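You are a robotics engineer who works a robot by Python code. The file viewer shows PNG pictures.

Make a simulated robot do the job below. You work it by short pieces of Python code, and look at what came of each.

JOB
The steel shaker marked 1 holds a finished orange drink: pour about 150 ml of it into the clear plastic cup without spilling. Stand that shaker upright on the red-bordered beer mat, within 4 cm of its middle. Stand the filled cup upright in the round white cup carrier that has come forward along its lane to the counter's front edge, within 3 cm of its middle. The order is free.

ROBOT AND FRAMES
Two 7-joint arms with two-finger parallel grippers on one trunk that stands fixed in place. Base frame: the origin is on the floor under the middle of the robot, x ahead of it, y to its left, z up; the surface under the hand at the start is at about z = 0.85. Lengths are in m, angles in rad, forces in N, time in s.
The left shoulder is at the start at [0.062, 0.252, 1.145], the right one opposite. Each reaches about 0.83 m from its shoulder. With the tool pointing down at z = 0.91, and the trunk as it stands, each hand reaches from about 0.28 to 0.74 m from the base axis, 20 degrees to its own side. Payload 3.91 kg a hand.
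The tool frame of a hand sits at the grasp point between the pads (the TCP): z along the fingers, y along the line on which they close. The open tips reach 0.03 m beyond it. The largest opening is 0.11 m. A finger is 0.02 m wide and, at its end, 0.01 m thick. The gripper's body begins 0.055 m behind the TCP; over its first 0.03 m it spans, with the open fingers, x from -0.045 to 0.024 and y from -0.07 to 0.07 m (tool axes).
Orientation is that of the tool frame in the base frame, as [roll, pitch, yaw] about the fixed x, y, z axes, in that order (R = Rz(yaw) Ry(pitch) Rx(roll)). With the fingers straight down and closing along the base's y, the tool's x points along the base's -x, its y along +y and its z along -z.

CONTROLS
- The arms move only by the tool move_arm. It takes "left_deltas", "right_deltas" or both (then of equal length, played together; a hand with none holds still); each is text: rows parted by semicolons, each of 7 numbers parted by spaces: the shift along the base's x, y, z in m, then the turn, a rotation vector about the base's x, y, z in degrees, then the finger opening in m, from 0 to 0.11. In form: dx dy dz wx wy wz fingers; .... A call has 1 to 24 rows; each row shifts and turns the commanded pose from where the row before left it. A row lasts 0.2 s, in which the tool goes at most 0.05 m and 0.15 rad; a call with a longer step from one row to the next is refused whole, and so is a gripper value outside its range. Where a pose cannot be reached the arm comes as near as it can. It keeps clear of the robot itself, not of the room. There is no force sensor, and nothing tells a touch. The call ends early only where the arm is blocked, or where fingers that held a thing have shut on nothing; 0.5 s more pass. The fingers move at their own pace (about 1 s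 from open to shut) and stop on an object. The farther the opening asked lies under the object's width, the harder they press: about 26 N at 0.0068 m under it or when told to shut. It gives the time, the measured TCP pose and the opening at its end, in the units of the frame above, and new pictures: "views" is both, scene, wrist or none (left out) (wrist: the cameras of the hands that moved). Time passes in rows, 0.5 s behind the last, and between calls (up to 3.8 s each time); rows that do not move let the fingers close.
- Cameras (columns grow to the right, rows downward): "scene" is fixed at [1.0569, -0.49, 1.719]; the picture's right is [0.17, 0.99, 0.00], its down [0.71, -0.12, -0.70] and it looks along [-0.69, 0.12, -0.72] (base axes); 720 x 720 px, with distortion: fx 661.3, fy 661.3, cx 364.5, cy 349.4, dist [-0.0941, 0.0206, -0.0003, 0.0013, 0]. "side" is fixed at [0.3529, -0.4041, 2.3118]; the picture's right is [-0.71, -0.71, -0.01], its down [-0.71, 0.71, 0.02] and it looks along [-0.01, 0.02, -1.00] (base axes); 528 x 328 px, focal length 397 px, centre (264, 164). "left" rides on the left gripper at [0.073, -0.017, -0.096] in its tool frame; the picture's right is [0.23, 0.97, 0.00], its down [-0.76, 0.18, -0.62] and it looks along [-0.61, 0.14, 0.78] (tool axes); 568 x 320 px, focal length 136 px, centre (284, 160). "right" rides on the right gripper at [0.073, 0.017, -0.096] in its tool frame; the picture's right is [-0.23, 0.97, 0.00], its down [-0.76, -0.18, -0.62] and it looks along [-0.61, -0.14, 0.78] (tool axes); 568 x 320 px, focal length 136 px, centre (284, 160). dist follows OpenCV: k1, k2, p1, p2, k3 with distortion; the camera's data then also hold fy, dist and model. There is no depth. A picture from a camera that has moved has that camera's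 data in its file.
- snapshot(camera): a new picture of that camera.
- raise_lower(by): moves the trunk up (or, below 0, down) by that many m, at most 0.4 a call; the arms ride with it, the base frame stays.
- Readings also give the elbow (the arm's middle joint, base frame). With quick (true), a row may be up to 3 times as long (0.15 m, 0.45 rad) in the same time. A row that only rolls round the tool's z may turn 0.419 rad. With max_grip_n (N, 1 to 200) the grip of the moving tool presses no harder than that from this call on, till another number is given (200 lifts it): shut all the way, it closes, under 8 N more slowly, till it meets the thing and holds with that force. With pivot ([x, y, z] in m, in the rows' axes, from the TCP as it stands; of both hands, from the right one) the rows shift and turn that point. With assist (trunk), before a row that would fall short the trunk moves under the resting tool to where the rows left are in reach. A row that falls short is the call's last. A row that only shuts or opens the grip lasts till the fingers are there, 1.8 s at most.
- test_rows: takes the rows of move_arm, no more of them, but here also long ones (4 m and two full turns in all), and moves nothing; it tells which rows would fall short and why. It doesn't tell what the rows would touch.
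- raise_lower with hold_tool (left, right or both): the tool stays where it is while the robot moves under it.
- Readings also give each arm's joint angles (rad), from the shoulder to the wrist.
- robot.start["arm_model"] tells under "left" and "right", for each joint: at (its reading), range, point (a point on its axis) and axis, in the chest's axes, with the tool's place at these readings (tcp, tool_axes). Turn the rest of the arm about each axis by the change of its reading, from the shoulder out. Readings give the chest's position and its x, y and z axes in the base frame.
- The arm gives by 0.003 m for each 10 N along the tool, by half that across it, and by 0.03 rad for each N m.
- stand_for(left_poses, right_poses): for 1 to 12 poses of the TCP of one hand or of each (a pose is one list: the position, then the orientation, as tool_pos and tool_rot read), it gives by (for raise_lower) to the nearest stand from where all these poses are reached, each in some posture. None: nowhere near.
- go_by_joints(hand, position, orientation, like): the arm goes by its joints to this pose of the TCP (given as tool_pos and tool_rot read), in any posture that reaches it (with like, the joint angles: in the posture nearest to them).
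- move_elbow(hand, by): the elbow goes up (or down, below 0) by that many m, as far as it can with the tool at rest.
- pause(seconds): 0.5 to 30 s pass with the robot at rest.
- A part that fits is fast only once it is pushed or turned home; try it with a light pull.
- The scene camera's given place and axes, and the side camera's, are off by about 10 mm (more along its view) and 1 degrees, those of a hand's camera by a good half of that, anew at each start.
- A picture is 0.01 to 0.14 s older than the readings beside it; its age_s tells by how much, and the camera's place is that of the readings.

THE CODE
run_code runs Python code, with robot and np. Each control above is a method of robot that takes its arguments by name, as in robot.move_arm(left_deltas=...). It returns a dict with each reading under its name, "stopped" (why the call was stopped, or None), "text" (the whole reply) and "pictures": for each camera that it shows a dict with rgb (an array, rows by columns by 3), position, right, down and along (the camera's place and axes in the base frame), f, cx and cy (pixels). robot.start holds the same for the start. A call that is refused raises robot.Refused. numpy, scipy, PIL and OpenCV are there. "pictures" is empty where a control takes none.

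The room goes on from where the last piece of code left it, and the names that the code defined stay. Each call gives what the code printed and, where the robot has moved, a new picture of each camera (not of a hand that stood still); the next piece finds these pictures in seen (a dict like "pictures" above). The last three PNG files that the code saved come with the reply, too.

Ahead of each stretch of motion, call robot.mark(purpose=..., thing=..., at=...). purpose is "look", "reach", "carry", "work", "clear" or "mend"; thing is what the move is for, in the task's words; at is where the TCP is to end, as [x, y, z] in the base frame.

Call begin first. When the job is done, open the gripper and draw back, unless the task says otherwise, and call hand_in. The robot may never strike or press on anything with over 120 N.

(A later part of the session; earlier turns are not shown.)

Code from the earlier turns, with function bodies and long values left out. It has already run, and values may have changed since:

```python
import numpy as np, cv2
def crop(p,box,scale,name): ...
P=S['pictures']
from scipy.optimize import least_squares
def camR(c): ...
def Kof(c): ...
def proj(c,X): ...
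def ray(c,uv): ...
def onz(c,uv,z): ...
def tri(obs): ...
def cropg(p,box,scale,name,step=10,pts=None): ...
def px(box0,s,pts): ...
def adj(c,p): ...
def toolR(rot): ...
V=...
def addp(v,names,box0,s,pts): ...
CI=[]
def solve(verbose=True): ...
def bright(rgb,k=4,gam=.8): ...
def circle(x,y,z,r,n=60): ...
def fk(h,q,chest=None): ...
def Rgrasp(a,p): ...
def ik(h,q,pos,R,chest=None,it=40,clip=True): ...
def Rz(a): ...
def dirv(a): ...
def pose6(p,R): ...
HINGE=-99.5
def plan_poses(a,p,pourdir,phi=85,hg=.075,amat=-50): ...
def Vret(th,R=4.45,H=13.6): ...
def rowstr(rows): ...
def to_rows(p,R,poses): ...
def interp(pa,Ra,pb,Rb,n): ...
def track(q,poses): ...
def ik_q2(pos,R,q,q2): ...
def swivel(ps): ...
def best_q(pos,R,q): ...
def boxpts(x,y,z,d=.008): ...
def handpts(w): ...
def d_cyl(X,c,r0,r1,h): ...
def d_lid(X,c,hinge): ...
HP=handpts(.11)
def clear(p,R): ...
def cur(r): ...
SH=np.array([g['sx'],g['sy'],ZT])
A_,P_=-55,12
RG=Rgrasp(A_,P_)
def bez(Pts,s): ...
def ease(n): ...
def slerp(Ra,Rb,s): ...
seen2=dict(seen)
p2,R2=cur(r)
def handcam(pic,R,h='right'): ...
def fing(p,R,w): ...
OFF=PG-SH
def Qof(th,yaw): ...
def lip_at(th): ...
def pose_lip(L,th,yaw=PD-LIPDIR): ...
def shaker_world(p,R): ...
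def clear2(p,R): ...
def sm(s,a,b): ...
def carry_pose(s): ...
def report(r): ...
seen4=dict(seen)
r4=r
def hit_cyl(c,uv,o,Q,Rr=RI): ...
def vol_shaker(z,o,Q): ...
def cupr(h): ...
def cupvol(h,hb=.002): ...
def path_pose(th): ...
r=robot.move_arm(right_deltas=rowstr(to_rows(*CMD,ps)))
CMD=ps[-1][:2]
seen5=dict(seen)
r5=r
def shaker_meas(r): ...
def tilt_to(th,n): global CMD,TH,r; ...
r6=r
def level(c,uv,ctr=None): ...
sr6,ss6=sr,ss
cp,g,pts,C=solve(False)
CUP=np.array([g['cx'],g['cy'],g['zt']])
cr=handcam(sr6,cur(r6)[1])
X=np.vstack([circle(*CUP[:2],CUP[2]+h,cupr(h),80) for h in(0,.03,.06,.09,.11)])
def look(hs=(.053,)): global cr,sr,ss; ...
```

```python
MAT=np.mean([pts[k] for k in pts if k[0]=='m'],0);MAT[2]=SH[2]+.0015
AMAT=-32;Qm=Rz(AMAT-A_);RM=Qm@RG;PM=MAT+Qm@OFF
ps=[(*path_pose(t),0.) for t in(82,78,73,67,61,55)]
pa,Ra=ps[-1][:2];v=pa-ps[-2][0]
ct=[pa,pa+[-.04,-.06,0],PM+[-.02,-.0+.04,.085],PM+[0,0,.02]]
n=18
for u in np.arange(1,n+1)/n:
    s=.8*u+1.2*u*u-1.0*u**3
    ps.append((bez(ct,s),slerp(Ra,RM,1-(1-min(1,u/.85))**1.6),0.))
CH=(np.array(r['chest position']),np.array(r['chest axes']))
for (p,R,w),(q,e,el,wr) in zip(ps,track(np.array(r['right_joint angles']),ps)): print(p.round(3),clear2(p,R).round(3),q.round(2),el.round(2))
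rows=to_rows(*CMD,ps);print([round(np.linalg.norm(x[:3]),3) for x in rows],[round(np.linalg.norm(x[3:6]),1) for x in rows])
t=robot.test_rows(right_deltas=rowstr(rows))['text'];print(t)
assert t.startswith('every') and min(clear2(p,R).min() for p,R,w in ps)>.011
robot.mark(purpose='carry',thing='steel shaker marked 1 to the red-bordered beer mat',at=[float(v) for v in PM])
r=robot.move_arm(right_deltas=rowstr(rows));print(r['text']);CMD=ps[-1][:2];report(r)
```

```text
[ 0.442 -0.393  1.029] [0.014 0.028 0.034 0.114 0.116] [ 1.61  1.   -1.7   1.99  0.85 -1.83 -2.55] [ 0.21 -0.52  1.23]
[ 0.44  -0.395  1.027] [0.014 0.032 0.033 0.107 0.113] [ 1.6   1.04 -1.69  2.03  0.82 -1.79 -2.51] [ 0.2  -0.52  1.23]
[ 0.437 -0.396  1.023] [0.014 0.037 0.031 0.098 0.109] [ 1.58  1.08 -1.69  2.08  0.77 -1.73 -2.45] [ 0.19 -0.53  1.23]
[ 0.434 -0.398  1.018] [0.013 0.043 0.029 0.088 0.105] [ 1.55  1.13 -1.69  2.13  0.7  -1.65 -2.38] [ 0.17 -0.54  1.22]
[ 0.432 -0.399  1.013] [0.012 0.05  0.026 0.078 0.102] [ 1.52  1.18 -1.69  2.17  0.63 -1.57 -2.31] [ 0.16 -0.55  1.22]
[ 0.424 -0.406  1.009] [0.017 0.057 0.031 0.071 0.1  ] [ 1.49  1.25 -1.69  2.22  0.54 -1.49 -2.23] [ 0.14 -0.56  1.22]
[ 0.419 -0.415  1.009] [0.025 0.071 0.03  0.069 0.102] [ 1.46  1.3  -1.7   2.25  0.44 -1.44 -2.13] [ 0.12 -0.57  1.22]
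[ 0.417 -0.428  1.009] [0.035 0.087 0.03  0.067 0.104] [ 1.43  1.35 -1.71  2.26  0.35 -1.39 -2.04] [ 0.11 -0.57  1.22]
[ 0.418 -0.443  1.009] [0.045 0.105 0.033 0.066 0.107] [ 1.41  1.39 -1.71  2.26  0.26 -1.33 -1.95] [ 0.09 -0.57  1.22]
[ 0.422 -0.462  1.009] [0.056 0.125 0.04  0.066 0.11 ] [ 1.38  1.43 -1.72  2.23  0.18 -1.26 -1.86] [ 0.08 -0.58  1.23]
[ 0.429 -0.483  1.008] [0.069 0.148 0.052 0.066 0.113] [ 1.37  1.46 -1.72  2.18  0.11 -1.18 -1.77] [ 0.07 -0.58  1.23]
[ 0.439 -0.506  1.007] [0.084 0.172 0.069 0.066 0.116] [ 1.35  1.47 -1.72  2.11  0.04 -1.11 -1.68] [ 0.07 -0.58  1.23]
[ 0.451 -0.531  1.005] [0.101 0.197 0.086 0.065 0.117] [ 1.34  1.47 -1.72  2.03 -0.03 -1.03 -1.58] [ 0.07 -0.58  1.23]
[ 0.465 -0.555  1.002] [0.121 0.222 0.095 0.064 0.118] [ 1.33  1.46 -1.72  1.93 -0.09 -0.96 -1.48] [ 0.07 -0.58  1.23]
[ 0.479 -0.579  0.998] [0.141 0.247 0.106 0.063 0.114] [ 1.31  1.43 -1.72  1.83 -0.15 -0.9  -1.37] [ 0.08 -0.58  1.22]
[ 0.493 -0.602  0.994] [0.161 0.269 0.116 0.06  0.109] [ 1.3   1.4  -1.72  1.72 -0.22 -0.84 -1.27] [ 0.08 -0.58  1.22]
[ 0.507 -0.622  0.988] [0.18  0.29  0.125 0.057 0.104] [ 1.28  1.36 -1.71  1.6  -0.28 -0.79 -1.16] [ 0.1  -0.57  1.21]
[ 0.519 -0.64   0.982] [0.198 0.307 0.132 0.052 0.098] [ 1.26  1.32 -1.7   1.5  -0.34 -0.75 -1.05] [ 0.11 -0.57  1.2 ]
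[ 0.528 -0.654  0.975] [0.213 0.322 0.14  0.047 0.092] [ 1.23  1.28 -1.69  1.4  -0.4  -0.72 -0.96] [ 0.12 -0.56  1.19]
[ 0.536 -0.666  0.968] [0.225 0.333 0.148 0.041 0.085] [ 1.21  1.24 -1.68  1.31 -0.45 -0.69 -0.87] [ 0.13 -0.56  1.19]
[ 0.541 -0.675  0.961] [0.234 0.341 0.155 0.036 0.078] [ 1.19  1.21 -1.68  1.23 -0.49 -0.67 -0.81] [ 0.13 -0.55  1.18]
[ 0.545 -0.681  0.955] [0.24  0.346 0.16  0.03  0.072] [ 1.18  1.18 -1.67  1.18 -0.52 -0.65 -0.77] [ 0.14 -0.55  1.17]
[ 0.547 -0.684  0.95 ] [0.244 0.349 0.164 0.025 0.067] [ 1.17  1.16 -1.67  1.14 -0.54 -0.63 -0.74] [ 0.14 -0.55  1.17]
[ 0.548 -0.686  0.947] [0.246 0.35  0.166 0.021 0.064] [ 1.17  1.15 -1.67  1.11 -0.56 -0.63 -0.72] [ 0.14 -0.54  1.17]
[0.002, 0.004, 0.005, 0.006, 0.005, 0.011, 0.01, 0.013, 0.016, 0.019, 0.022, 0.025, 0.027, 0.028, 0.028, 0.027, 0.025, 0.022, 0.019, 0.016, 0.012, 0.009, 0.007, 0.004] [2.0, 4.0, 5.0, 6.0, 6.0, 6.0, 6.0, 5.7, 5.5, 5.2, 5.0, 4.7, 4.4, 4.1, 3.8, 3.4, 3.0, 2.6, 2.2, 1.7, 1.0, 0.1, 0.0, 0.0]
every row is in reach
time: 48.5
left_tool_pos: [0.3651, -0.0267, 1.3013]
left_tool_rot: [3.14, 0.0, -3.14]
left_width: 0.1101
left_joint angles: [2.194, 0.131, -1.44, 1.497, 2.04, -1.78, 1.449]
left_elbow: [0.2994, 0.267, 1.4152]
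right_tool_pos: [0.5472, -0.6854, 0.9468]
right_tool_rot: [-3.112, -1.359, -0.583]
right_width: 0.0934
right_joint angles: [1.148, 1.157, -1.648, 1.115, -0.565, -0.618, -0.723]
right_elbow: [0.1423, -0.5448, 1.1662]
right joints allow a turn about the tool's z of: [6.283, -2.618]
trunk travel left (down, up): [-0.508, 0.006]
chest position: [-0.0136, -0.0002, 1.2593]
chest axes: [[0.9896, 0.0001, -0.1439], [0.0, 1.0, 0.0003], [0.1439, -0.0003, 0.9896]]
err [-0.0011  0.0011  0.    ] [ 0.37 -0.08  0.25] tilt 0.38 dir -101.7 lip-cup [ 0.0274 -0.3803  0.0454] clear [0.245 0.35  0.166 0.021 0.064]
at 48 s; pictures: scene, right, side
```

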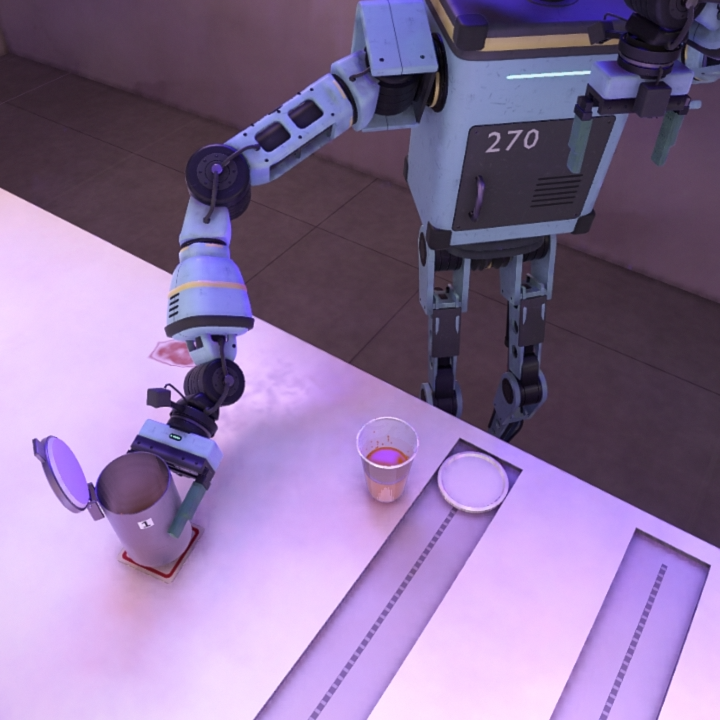

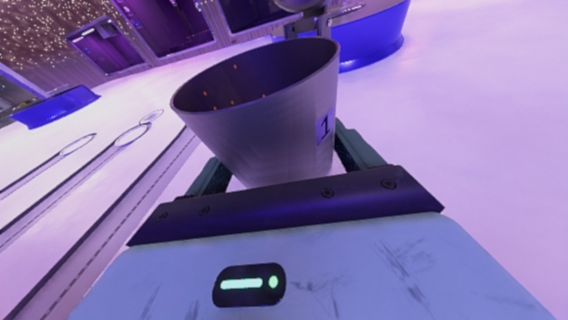

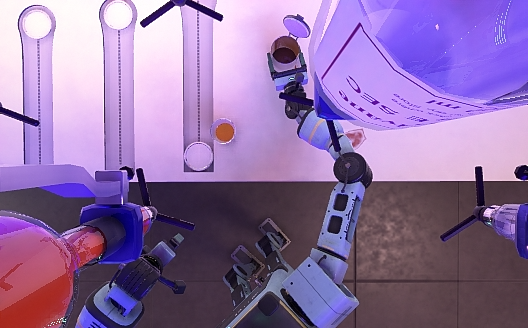

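```python
ss=robot.snapshot(camera='scene')['pictures']['scene']
cropg(ss,(345,405,430,510),10,'a.png',10,proj(C['scene'],circle(*CUP[:2],CUP[2]+.0535,cupr(.0535),40)))
cropg(ss,(200,340,540,600),3.4,'b.png',0)
o,Q=shaker_meas(r)
cropg(ss,(80,430,220,595),6,'c.png',10,proj(C['scene'],np.vstack([o+circle(0,0,h,.047)@Q.T for h in(0,.139)])))
print(o,MAT)
```

```text
[ 0.55780744 -0.69211481  0.8715745 ] [ 0.55746633 -0.69219313  0.8515    ]
at 48 s; pictures: a.png, b.png, c.png
```

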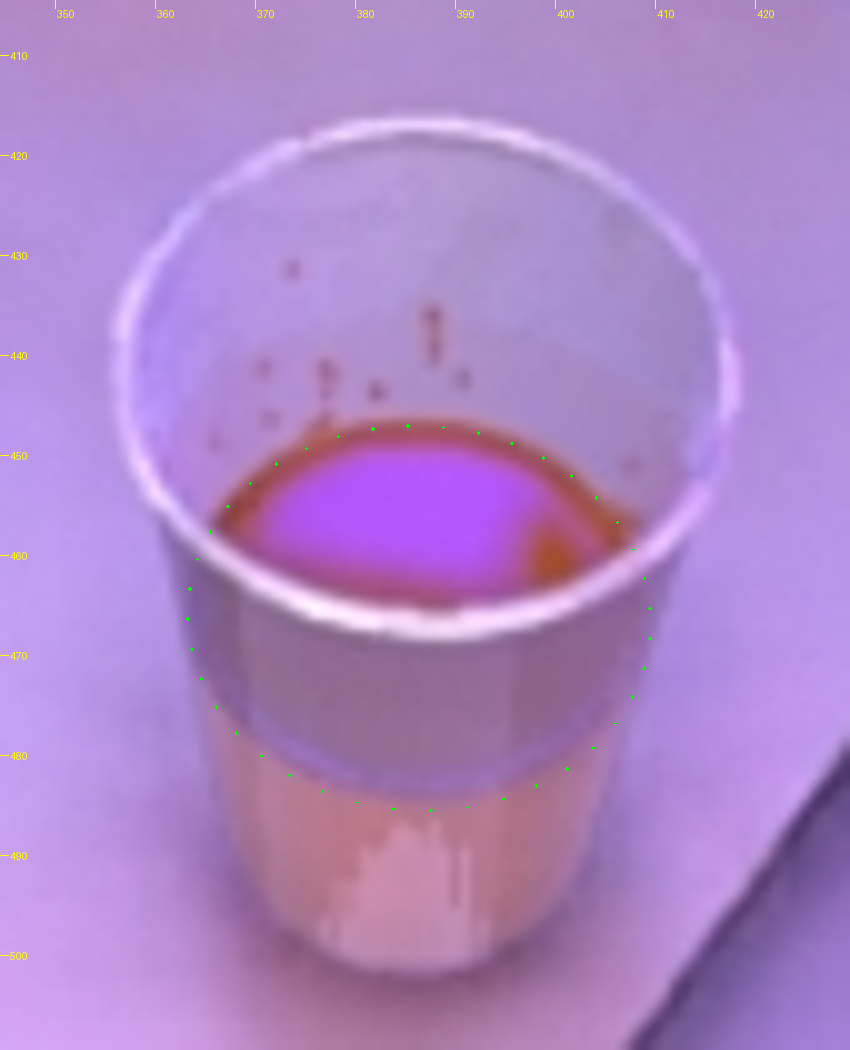

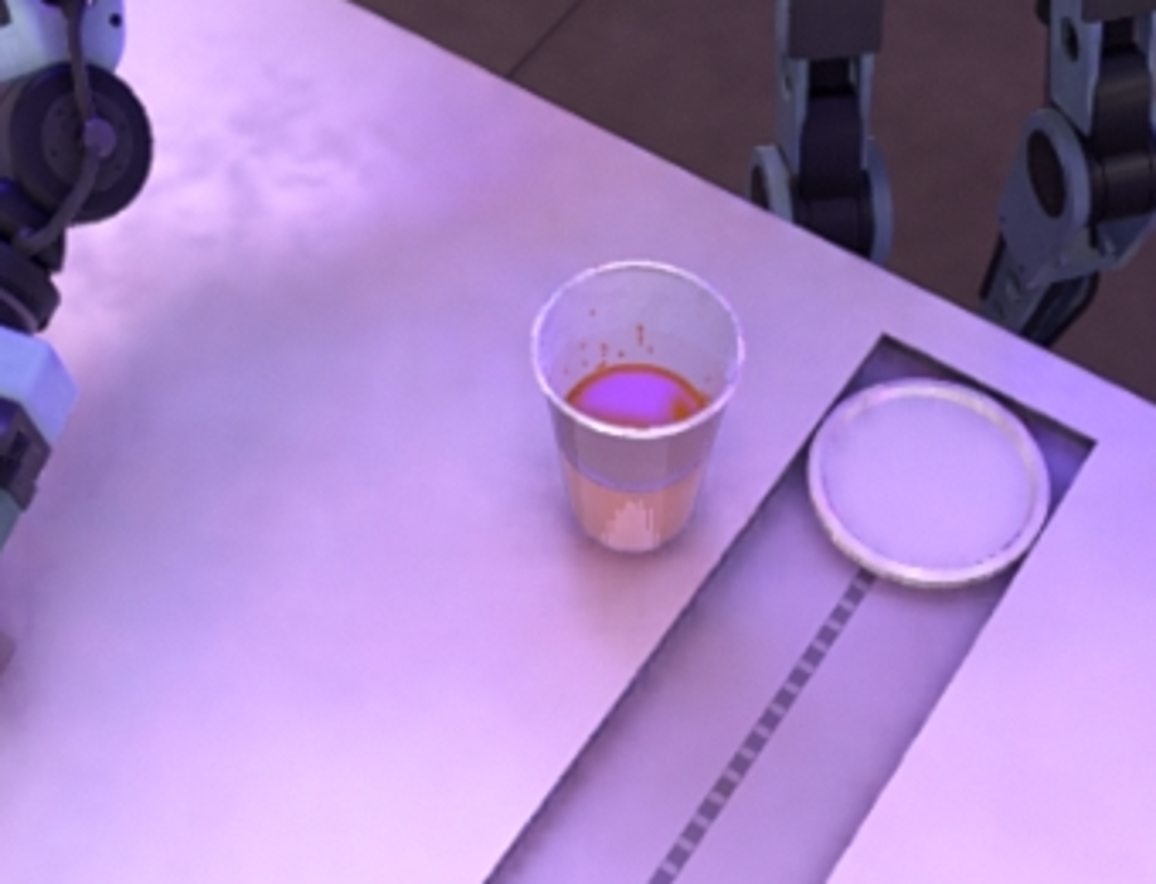

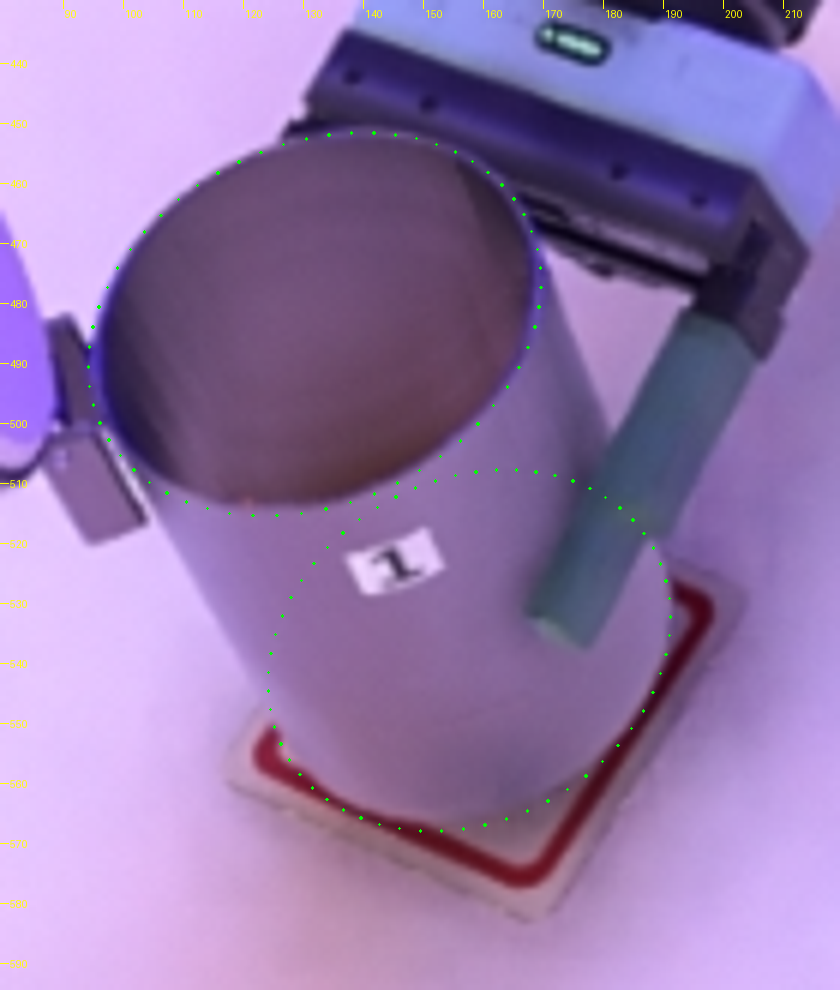

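```python
ps=[(PM+[0,0,dz],RM,0.) for dz in(.014,.008,.003,.001,0,0)]
r=robot.move_arm(right_deltas=rowstr(to_rows(*CMD,ps)));CMD=ps[-1][:2];print(r['stopped'],r['right_tool_pos'],r['right_width']);report(r)
assert r['stopped'] is None
robot.mark(purpose='clear',thing='steel shaker marked 1',at=[float(v) for v in PM-.09*dirv(AMAT)])
r=robot.move_arm(right_deltas='0 0 0 0 0 0 0.11');print(r['text'])
```

```text
None [0.5459, -0.6851, 0.9289] 0.0934
err [-0.0024  0.0014  0.0021] [ 0.27 -0.29  0.42] tilt 0.4 dir -136.2 lip-cup [ 0.0015 -0.3664  0.0276] clear [0.245 0.346 0.167 0.003 0.046]
time: 50.3
left_tool_pos: [0.3651, -0.0264, 1.301]
left_tool_rot: [3.14, 0.0, -3.14]
left_width: 0.1101
left_joint angles: [2.194, 0.131, -1.442, 1.497, 2.04, -1.78, 1.449]
left_elbow: [0.2994, 0.267, 1.4152]
right_tool_pos: [0.5466, -0.6865, 0.9264]
right_tool_rot: [-3.114, -1.364, -0.582]
right_width: 0.11
right_joint angles: [1.105, 1.108, -1.639, 1.038, -0.628, -0.618, -0.644]
right_elbow: [0.1453, -0.5371, 1.1535]
right joints allow a turn about the tool's z of: [6.283, -2.618]
trunk travel left (down, up): [-0.508, 0.006]
chest position: [-0.0139, 0.0002, 1.2593]
chest axes: [[0.9896, 0.0, -0.1436], [0.0, 1.0, 0.0], [0.1436, 0.0, 0.9896]]
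at 50 s; pictures: scene, right, side
```

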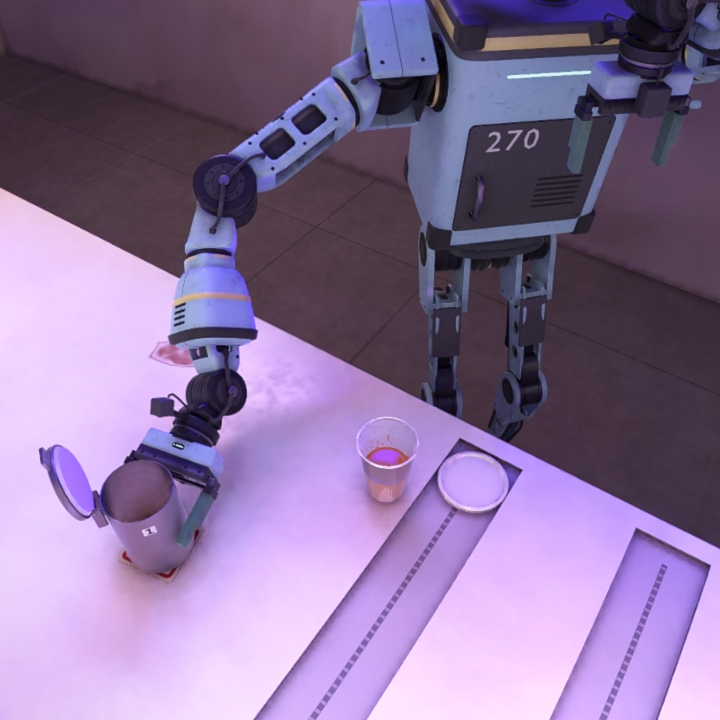

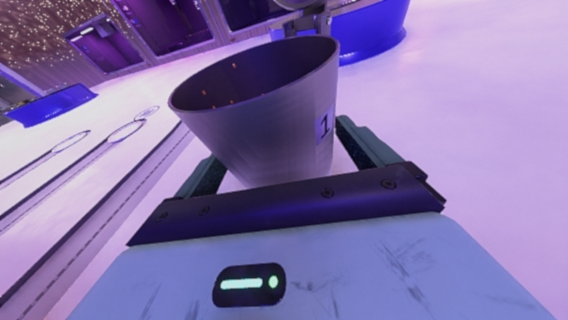

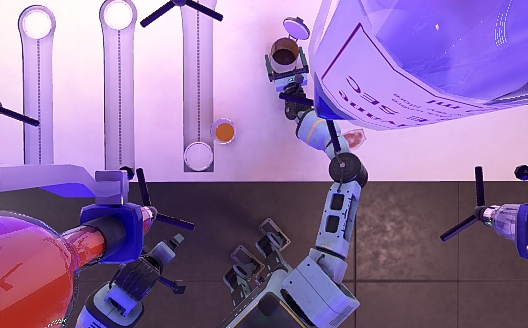

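```python
obs=[('r4',px((0,0),4.6,[(277,460),(330,375),(450,344),(560,364),(640,418),(320,552),(390,600),(470,620)])),
     ('r5',px((0,0),4.6,[(20,58),(200,88),(350,160),(470,255),(100,490),(250,518),(380,513)])),
     ('scene',px((430,430),11,[(300,325),(440,293),(620,345),(740,440),(795,560)])),
     ('r2',px((10,90),5.5,[(258,920),(330,790),(450,675),(570,620)]))]
def f(x):
    return np.concatenate([np.linalg.norm(onz(C[v],uv,x[0])[:,:2]-x[2:],axis=1)-x[1] for v,uv in obs])
o=least_squares(f,[.843,.048,g['kx'],g['ky']],x_scale=.01);print(o.x,(f(o.x)*1000).round(1),'below counter',g['zt']-o.x[0])
CAR=np.array([o.x[2],o.x[3],o.x[0]])
AC,PC=2,12
RC=Rgrasp(AC,PC);PCUP=CUP+[0,0,.075]-.008*RC[:,2]
SHM=MAT.copy();HM=HINGE+AMAT-A_
def clear3(p,R,w=.11):
    X=p+(HP if w==.11 else handpts(w))@R.T
    return np.array([d_cyl(X,SHM,.047,.047,.14).min(),d_lid(X,SHM,HM).min(),d_cyl(X,CUP,.028,.044,.114).min()])
print(clear3(PCUP,RC))
B0=PM-.035*dirv(AMAT)+[0,0,.003];PREC=PCUP-.05*dirv(AC)+[0,0,.003]
back=[(PM+(B0-PM)*s,RM,.11) for s in(.2,.55,1)]
ct=[B0,B0-.12*dirv(AMAT)+[0,0,.015],PREC-.13*dirv(AC)+[0,0,.015],PREC]
ss_=np.linspace(0,1,400);T=np.array([bez(ct,s) for s in ss_]);Lc=np.r_[0,np.cumsum(np.linalg.norm(np.diff(T,axis=0),axis=1))]
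n=13;go=[]
for u in np.arange(1,n+1)/n:
    fr=.8*u+1.05*u*u-.85*u**3;s=np.interp(fr*Lc[-1],Lc,ss_);go.append((bez(ct,s),slerp(RM,RC,sm(fr,.1,.9)),.11))
for (p,R,w),(q,e,el,wr) in zip(back+go,track(np.array(r['right_joint angles']),back+go)): print(p.round(3),clear3(p,R).round(3),q.round(2),el.round(2))
AK=12;Qk=Rz(AK-AC);RK=Qk@RC;PK=CAR+Qk@(PCUP-CUP)
ext=back+go+[(PCUP,RC,.11),((PCUP+PK)/2+[0,0,.03],RK,.11),(PK,RK,.11),(PK-.11*dirv(AK)+[0,0,.02],RK,.11)]
print(robot.test_rows(right_deltas=rowstr(to_rows(*CMD,ext)))['text'])
```

```text
[ 0.84905686  0.04476699  0.53194557 -0.22458622] [-0.8 -0.1 -0.4 -0.2 -0.1 -1.6 -0.7 -0.1  0.9  0.5 -1.  -0.8  4.1  1.7
 -0.  -1.1 -0.5 -1.4 -0.1  0.7 -0.7 -0.6  1.9  0.3] below counter 0.002187075892493784
[0.21918737 0.31901124 0.01297391]
[ 0.542 -0.683  0.927] [0.008 0.073 0.165] [ 1.11  1.13 -1.64  1.09 -0.6  -0.65 -0.68] [ 0.15 -0.54  1.16]
[ 0.532 -0.676  0.928] [0.008 0.076 0.161] [ 1.1   1.17 -1.65  1.16 -0.59 -0.69 -0.7 ] [ 0.14 -0.55  1.16]
[ 0.519 -0.668  0.93 ] [0.01  0.081 0.156] [ 1.09  1.21 -1.65  1.25 -0.57 -0.73 -0.72] [ 0.13 -0.55  1.17]
[ 0.498 -0.652  0.933] [0.019 0.092 0.149] [ 1.08  1.27 -1.66  1.39 -0.55 -0.81 -0.75] [ 0.11 -0.56  1.18]
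[ 0.477 -0.631  0.935] [0.036 0.11  0.142] [ 1.06  1.32 -1.67  1.53 -0.54 -0.9  -0.78] [ 0.1  -0.57  1.19]
[ 0.457 -0.606  0.938] [0.056 0.131 0.133] [ 1.04  1.37 -1.68  1.66 -0.57 -0.96 -0.79] [ 0.08 -0.57  1.19]
[ 0.438 -0.576  0.939] [0.08  0.156 0.12 ] [ 1.02  1.41 -1.7   1.77 -0.64 -0.99 -0.78] [ 0.07 -0.58  1.2 ]
[ 0.422 -0.544  0.941] [0.102 0.182 0.097] [ 1.    1.44 -1.72  1.87 -0.73 -1.   -0.78] [ 0.06 -0.58  1.2 ]
[ 0.408 -0.509  0.941] [0.126 0.211 0.071] [ 0.98  1.46 -1.74  1.95 -0.82 -1.   -0.77] [ 0.05 -0.58  1.21]
[ 0.399 -0.475  0.942] [0.152 0.241 0.053] [ 0.97  1.46 -1.76  2.01 -0.9  -0.99 -0.78] [ 0.05 -0.58  1.21]
[ 0.396 -0.44   0.941] [0.178 0.27  0.048] [ 0.96  1.44 -1.77  2.05 -0.95 -0.98 -0.81] [ 0.06 -0.58  1.2 ]
[ 0.399 -0.408  0.94 ] [0.202 0.297 0.048] [ 0.96  1.4  -1.77  2.08 -0.95 -0.98 -0.86] [ 0.07 -0.58  1.19]
[ 0.411 -0.382  0.937] [0.219 0.316 0.044] [ 0.98  1.34 -1.76  2.07 -0.92 -0.98 -0.91] [ 0.08 -0.57  1.18]
[ 0.43  -0.367  0.935] [0.226 0.326 0.036] [ 1.    1.28 -1.75  2.04 -0.87 -0.97 -0.95] [ 0.1  -0.56  1.17]
[ 0.448 -0.361  0.933] [0.226 0.327 0.027] [ 1.02  1.23 -1.73  2.   -0.83 -0.95 -0.97] [ 0.11 -0.56  1.16]
[ 0.462 -0.359  0.931] [0.224 0.325 0.021] [ 1.03  1.21 -1.73  1.96 -0.82 -0.93 -0.97] [ 0.12 -0.55  1.16]
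every row is in reach
at 50 s; pictures: scene, side
```

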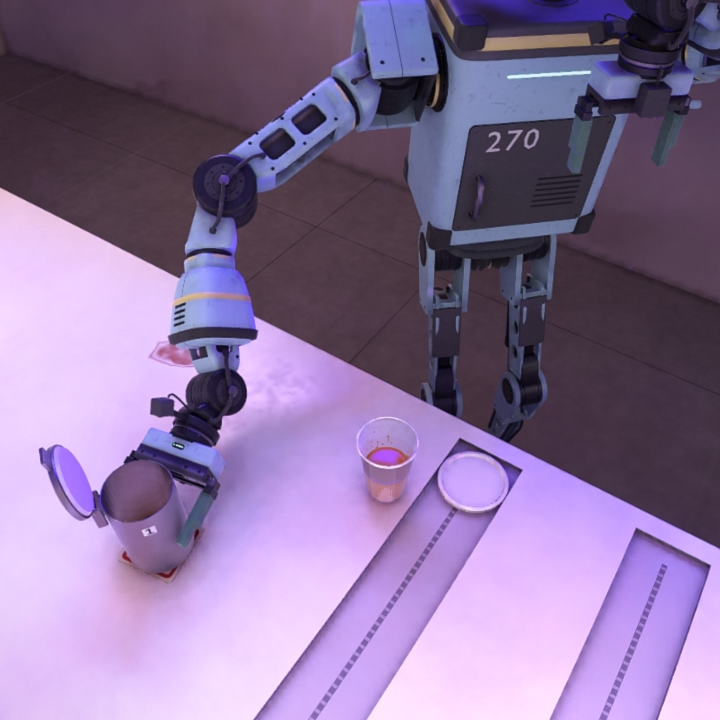

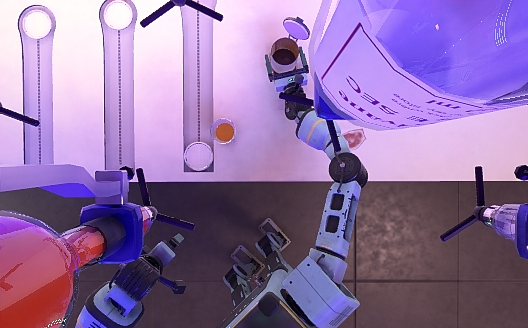

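```python
ps=back+go[:1]
robot.mark(purpose='clear',thing='steel shaker marked 1',at=[float(v) for v in ps[-1][0]])
r=robot.move_arm(right_deltas=rowstr(to_rows(*CMD,ps)));CMD=ps[-1][:2];assert r['stopped'] is None
robot.mark(purpose='reach',thing='filled clear plastic cup',at=[float(v) for v in PCUP])
ps=go[1:]
r=robot.move_arm(right_deltas=rowstr(to_rows(*CMD,ps)));CMD=ps[-1][:2];print(r['text'],CMD[0])
```

```text
time: 54.4
left_tool_pos: [0.3652, -0.0263, 1.3012]
left_tool_rot: [3.14, 0.0, -3.14]
left_width: 0.1101
left_joint angles: [2.203, 0.131, -1.436, 1.499, 2.042, -1.782, 1.452]
left_elbow: [0.3042, 0.2663, 1.414]
right_tool_pos: [0.4609, -0.3586, 0.9315]
right_tool_rot: [-3.102, -1.361, -0.003]
right_width: 0.11
right_joint angles: [1.035, 1.213, -1.724, 1.969, -0.813, -0.929, -0.969]
right_elbow: [0.1152, -0.5514, 1.1605]
right joints allow a turn about the tool's z of: [4.189, -2.269]
trunk travel left (down, up): [-0.508, 0.006]
chest position: [-0.0114, -0.0005, 1.2576]
chest axes: [[0.9886, 0.0, -0.1505], [0.0, 1.0, 0.0], [0.1505, 0.0, 0.9886]] [ 0.46152174 -0.35916646  0.93090723]
at 54 s; pictures: scene, right, side
```

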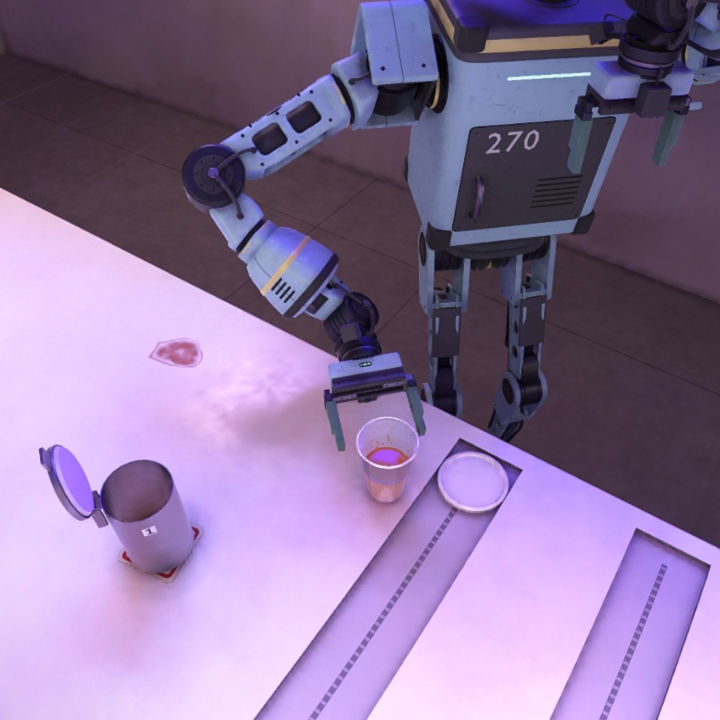

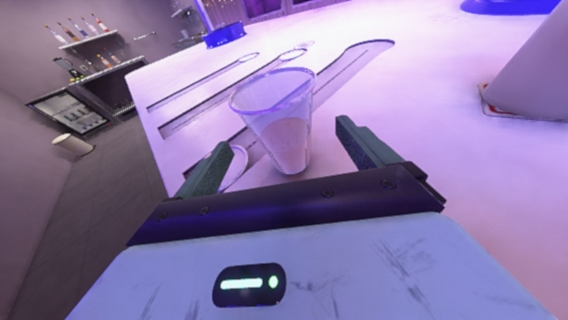

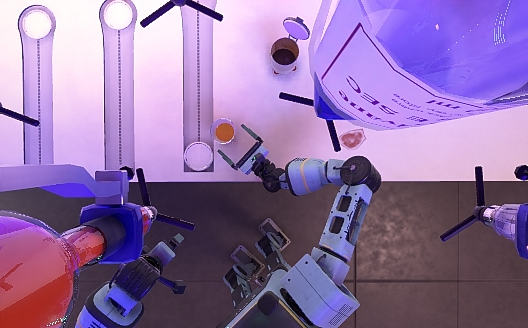

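```python
seen8=dict(seen);r8=r;p,R=cur(r);c=handcam(seen['right'],R)
X=np.vstack([circle(*CUP[:2],CUP[2]+g['ch'],g['cr']),circle(*CUP[:2],CUP[2]+.0535,cupr(.0535),40),circle(*CUP[:2],CUP[2],.0274,40),fing(p,R,.11)])
cropg(seen['right'],(180,50,370,200),6,'a.png',10,proj(c,X))
X=np.vstack([circle(*CAR[:2],CAR[2],.0448,50)])
cropg(seen4['right'],(0,50,170,165),7,'b.png',10,proj(C['r4'],X))
cropg(seen2['right'],(10,185,140,295),9,'c.png',10,proj(C['r2'],X))
```

```text
at 54 s; pictures: a.png, b.png, c.png
```

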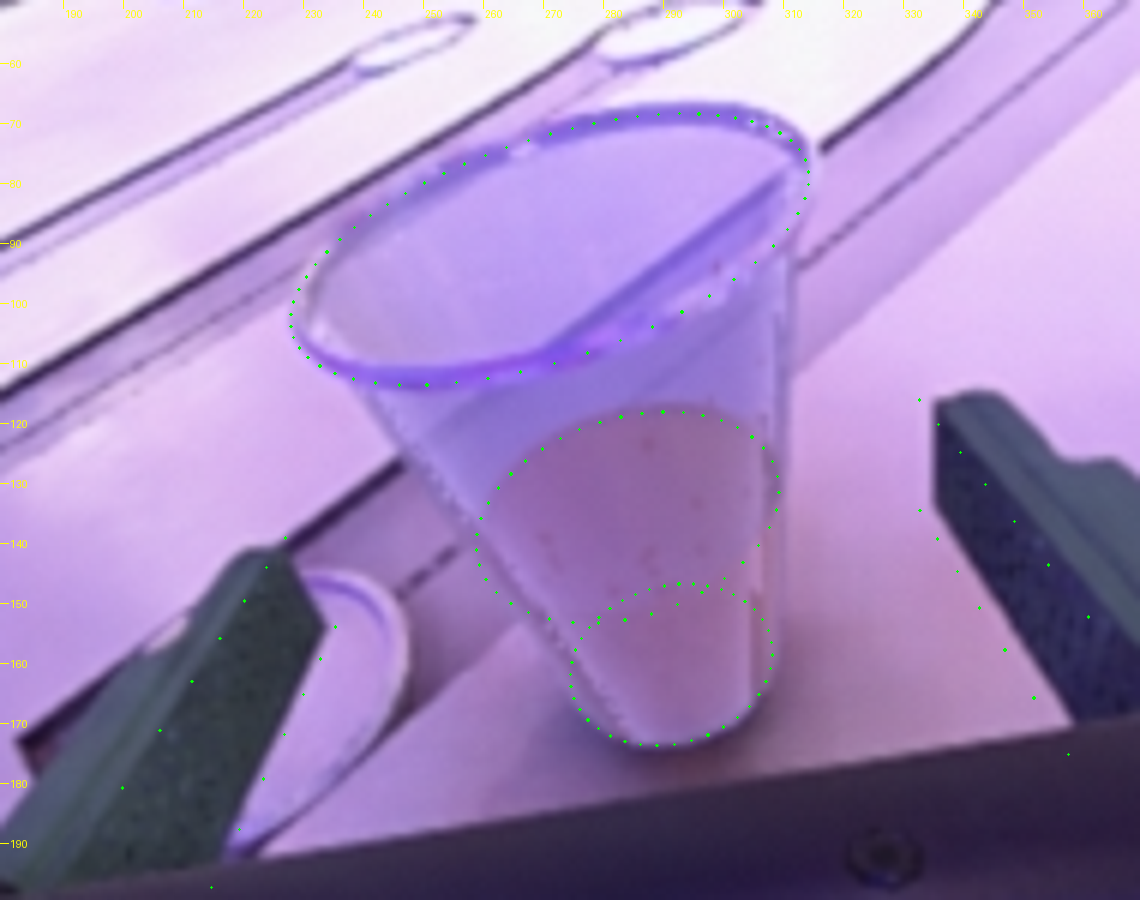

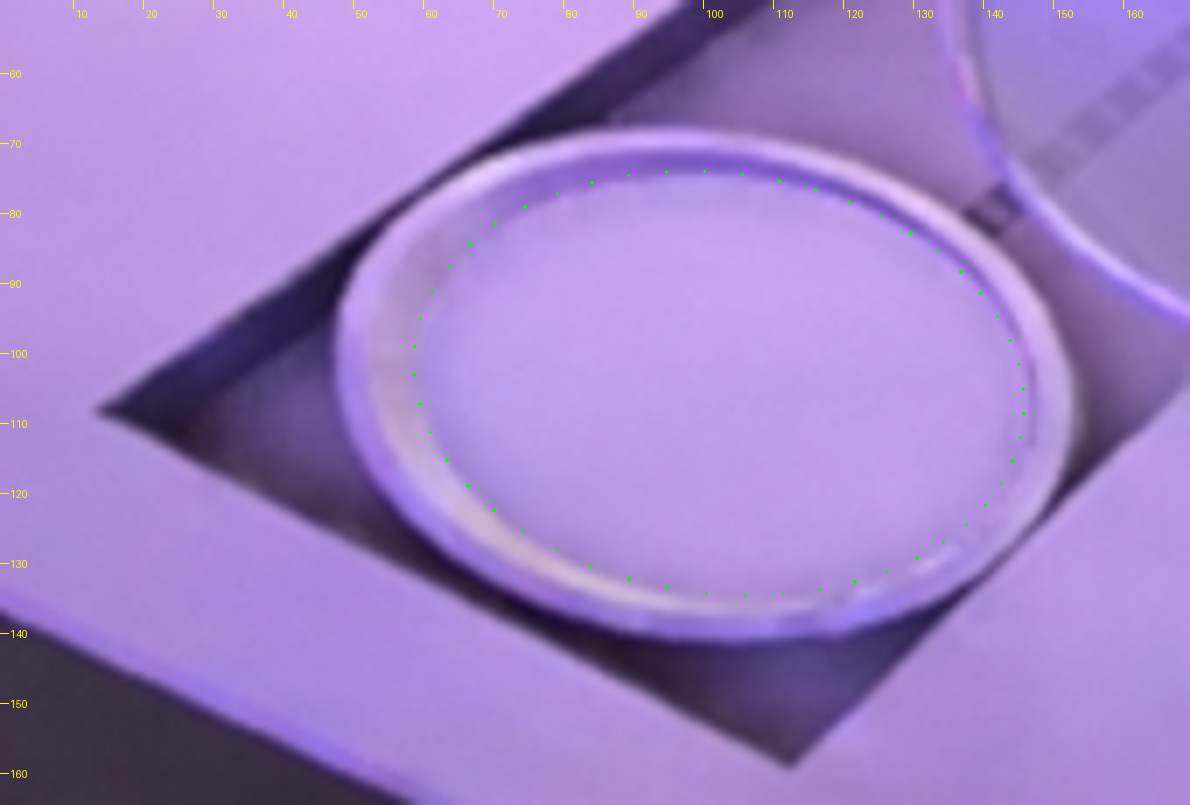

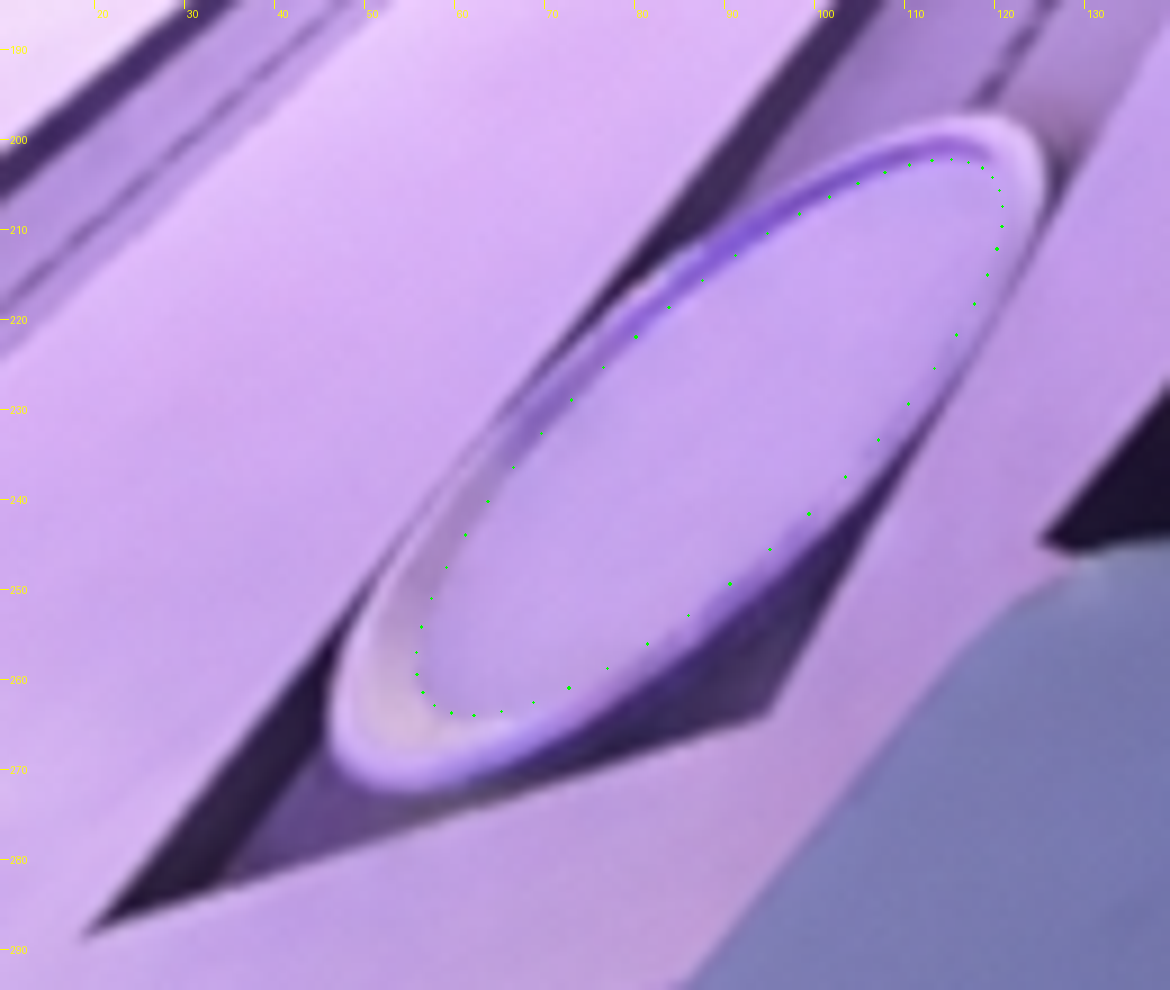

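```python
ps=[(PREC+(PCUP-PREC)*s,RC,w) for s,w in zip(ease(4),(.11,.11,.105,.098))]+[(PCUP,RC,.09),(PCUP,RC,0.)]
r=robot.move_arm(right_deltas=rowstr(to_rows(*CMD,ps)),max_grip_n=9);CMD=ps[-1][:2];print(r['text'],CMD[0])
```

```text
time: 57.6
left_tool_pos: [0.3651, -0.0264, 1.3012]
left_tool_rot: [3.14, 0.0, -3.14]
left_width: 0.1101
left_joint angles: [2.201, 0.131, -1.436, 1.499, 2.042, -1.782, 1.452]
left_elbow: [0.3042, 0.2663, 1.414]
right_tool_pos: [0.5107, -0.3561, 0.9288]
right_tool_rot: [-3.102, -1.362, -0.005]
right_width: 0.0775
right_joint angles: [1.11, 1.115, -1.73, 1.82, -0.759, -0.859, -0.956]
right_elbow: [0.1498, -0.5364, 1.151]
right joints allow a turn about the tool's z of: [6.283, -2.269]
trunk travel left (down, up): [-0.508, 0.006]
chest position: [-0.0116, -0.0005, 1.2576]
chest axes: [[0.9886, 0.0, -0.1503], [0.0, 1.0, 0.0], [0.1503, 0.0, 0.9886]] [ 0.51149128 -0.35742148  0.92790723]
at 58 s; pictures: scene, right, side
```

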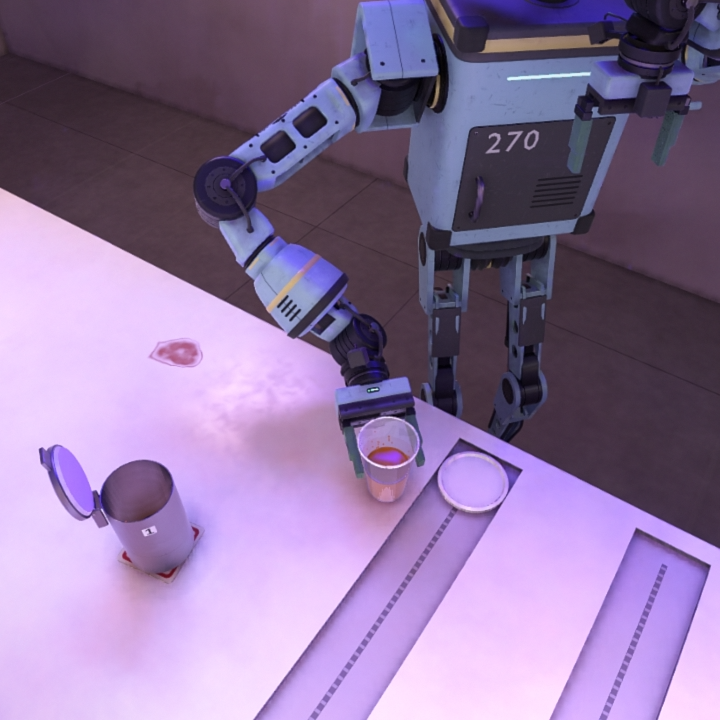

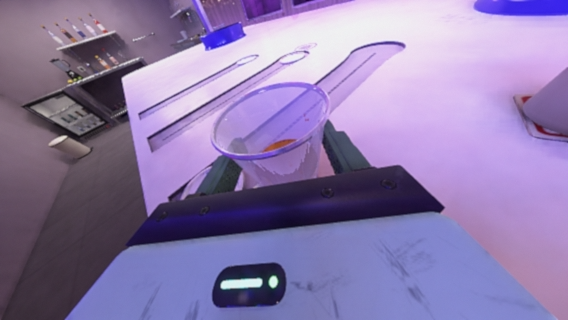

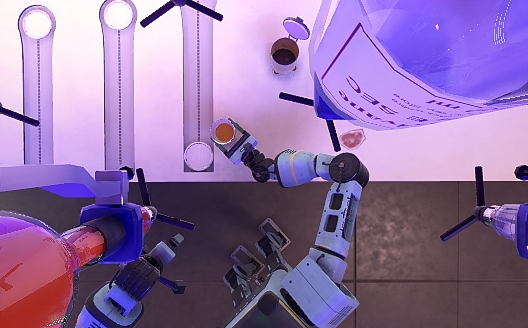

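```python
seen9=dict(seen);r9=r
CAR[2]=CUP[2]-.004
AK=8;Qk=Rz(AK-AC);RK=Qk@RC;PK=CAR+Qk@(PCUP-CUP)
ct=[PCUP,PCUP+[0,0,.04],PK+[0,-.015,.045],PK+[0,0,.013]]
n=15;ps=[(bez(ct,s),slerp(RC,RK,sm(s,.1,.95)),0.) for s in ease(n)]
robot.mark(purpose='carry',thing='filled cup to the round white cup carrier',at=[float(v) for v in PK])
r=robot.move_arm(right_deltas=rowstr(to_rows(*CMD,ps)),views='both');CMD=ps[-1][:2];print(r['text'],CMD[0])
def cup_meas(r):
    p,R=cur(r);p9,R9=cur(r9);Q=R@R9.T;return p+Q@(CUP-p9),Q
o,Q=cup_meas(r);print(o,CAR)
cropg(r['pictures']['scene'],(420,385,535,525),7,'a.png',10,proj(C['scene'],np.vstack([o+circle(0,0,0,.0274,40)@Q.T,o+circle(0,0,g['ch'],g['cr'])@Q.T])))
cropg(np.hstack([seen9['right']['rgb'][60:200,190:380],r['pictures']['right']['rgb'][60:200,190:380]]),(0,0,380,140),3.5,'b.png',10)
```

```text
time: 61.1
left_tool_pos: [0.3652, -0.0264, 1.3012]
left_tool_rot: [3.14, 0.0, -3.14]
left_width: 0.1101
left_joint angles: [2.199, 0.131, -1.438, 1.499, 2.042, -1.782, 1.452]
left_elbow: [0.3024, 0.2687, 1.4126]
right_tool_pos: [0.5224, -0.2235, 0.9382]
right_tool_rot: [-3.112, -1.356, 0.114]
right_width: 0.0772
right_joint angles: [1.141, 0.876, -1.724, 1.861, -0.606, -0.967, -1.183]
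right_elbow: [0.2036, -0.4893, 1.1193]
right joints allow a turn about the tool's z of: [6.283, -2.269]
trunk travel left (down, up): [-0.508, 0.006]
chest position: [-0.0118, -0.0006, 1.2579]
chest axes: [[0.9889, 0.0, -0.1486], [0.0, 1.0, 0.0001], [0.1486, -0.0001, 0.9889]] [ 0.52419655 -0.22567528  0.93690723]
[ 0.53062971 -0.22381622  0.86059604] [ 0.53194557 -0.22458622  0.84724394]
at 61 s; pictures: scene, right, side, a.png, b.png
```

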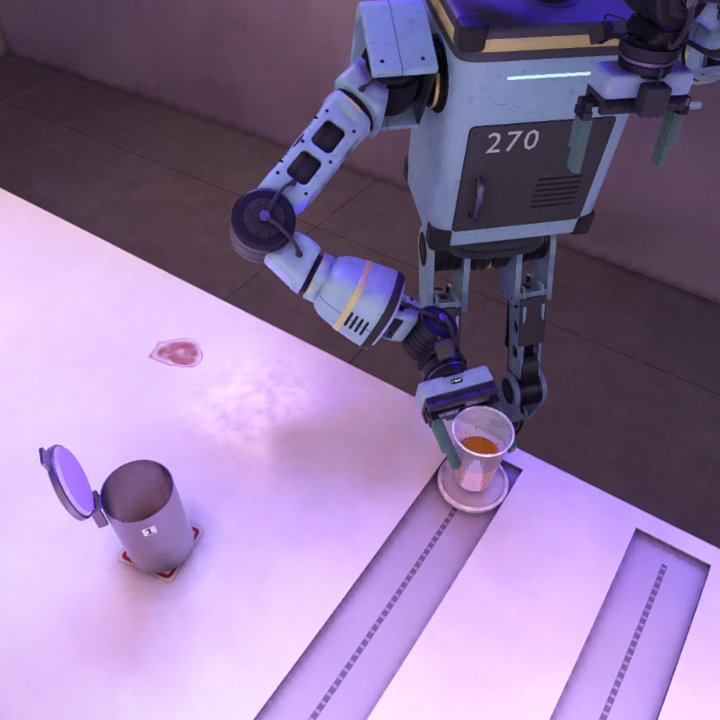

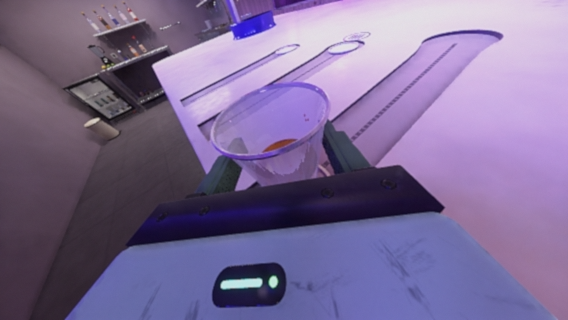

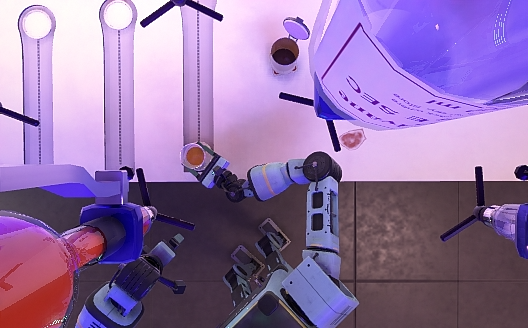

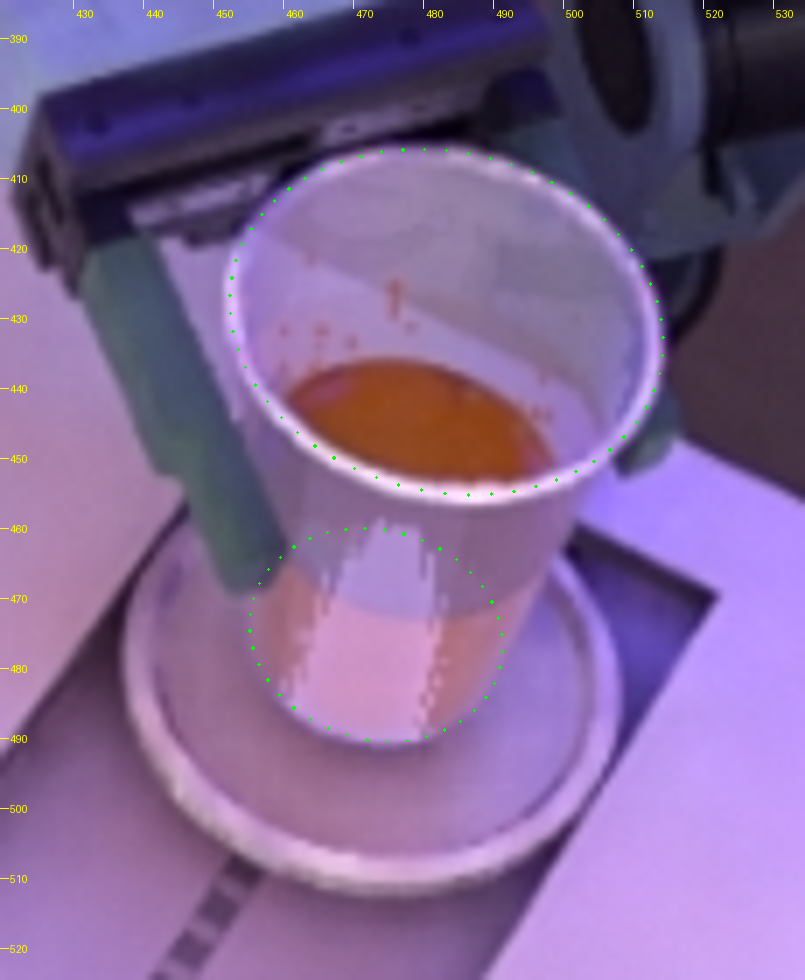

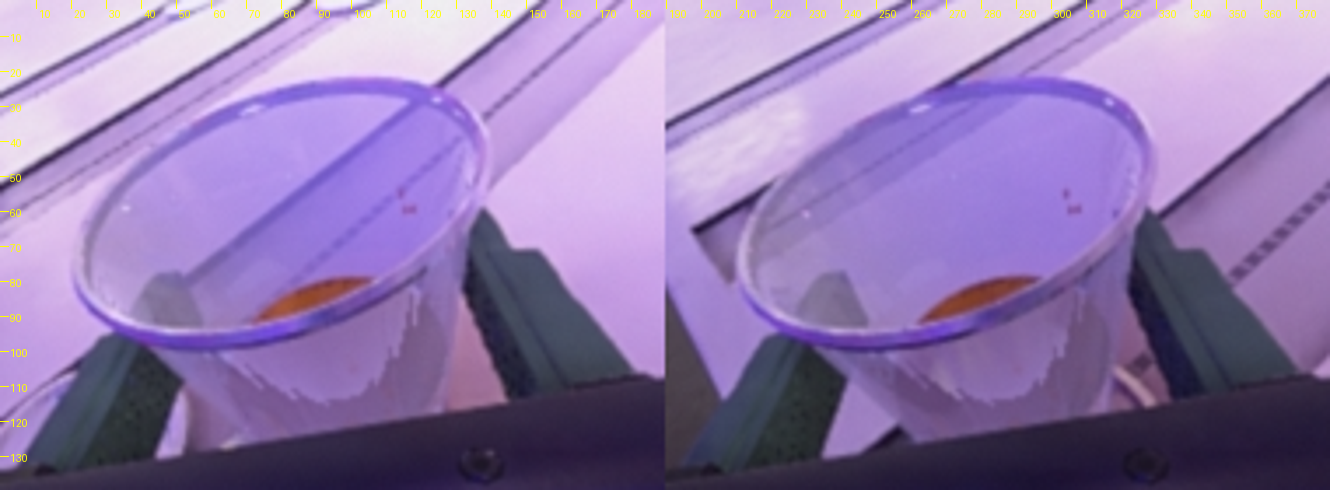

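```python
ps=[(PK+[0,0,dz],RK,0.) for dz in(.009,.005,.002,0,-.001)]
r=robot.move_arm(right_deltas=rowstr(to_rows(*CMD,ps)),views='both');CMD=ps[-1][:2];print(r['text'],CMD[0])
o,Q=cup_meas(r);print(o,CAR)
cropg(r['pictures']['scene'],(420,385,535,525),7,'a.png',10,proj(C['scene'],np.vstack([o+circle(0,0,0,.0274,40)@Q.T,o+circle(0,0,g['ch'],g['cr'])@Q.T])))
cropg(np.hstack([seen9['right']['rgb'][60:200,190:380],r['pictures']['right']['rgb'][60:200,190:380]]),(0,0,380,140),3.5,'b.png',10)
```

```text
time: 62.4
left_tool_pos: [0.365, -0.0263, 1.301]
left_tool_rot: [3.14, 0.0, -3.14]
left_width: 0.1101
left_joint angles: [2.197, 0.131, -1.438, 1.499, 2.04, -1.782, 1.45]
left_elbow: [0.3015, 0.2678, 1.4101]
right_tool_pos: [0.5234, -0.2246, 0.9259]
right_tool_rot: [-3.104, -1.364, 0.105]
right_width: 0.0772
right_joint angles: [1.115, 0.859, -1.723, 1.82, -0.648, -0.962, -1.15]
right_elbow: [0.2049, -0.486, 1.1128]
right joints allow a turn about the tool's z of: [6.283, -2.269]
trunk travel left (down, up): [-0.508, 0.006]
chest position: [-0.0125, 0.0002, 1.258]
chest axes: [[0.989, 0.0, -0.1477], [0.0, 1.0, 0.0], [0.1477, 0.0, 0.989]] [ 0.52419655 -0.22567528  0.92290723]
[ 0.53223211 -0.22472937  0.84836175] [ 0.53194557 -0.22458622  0.84724394]
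at 62 s; pictures: scene, right, side, a.png, b.png
```

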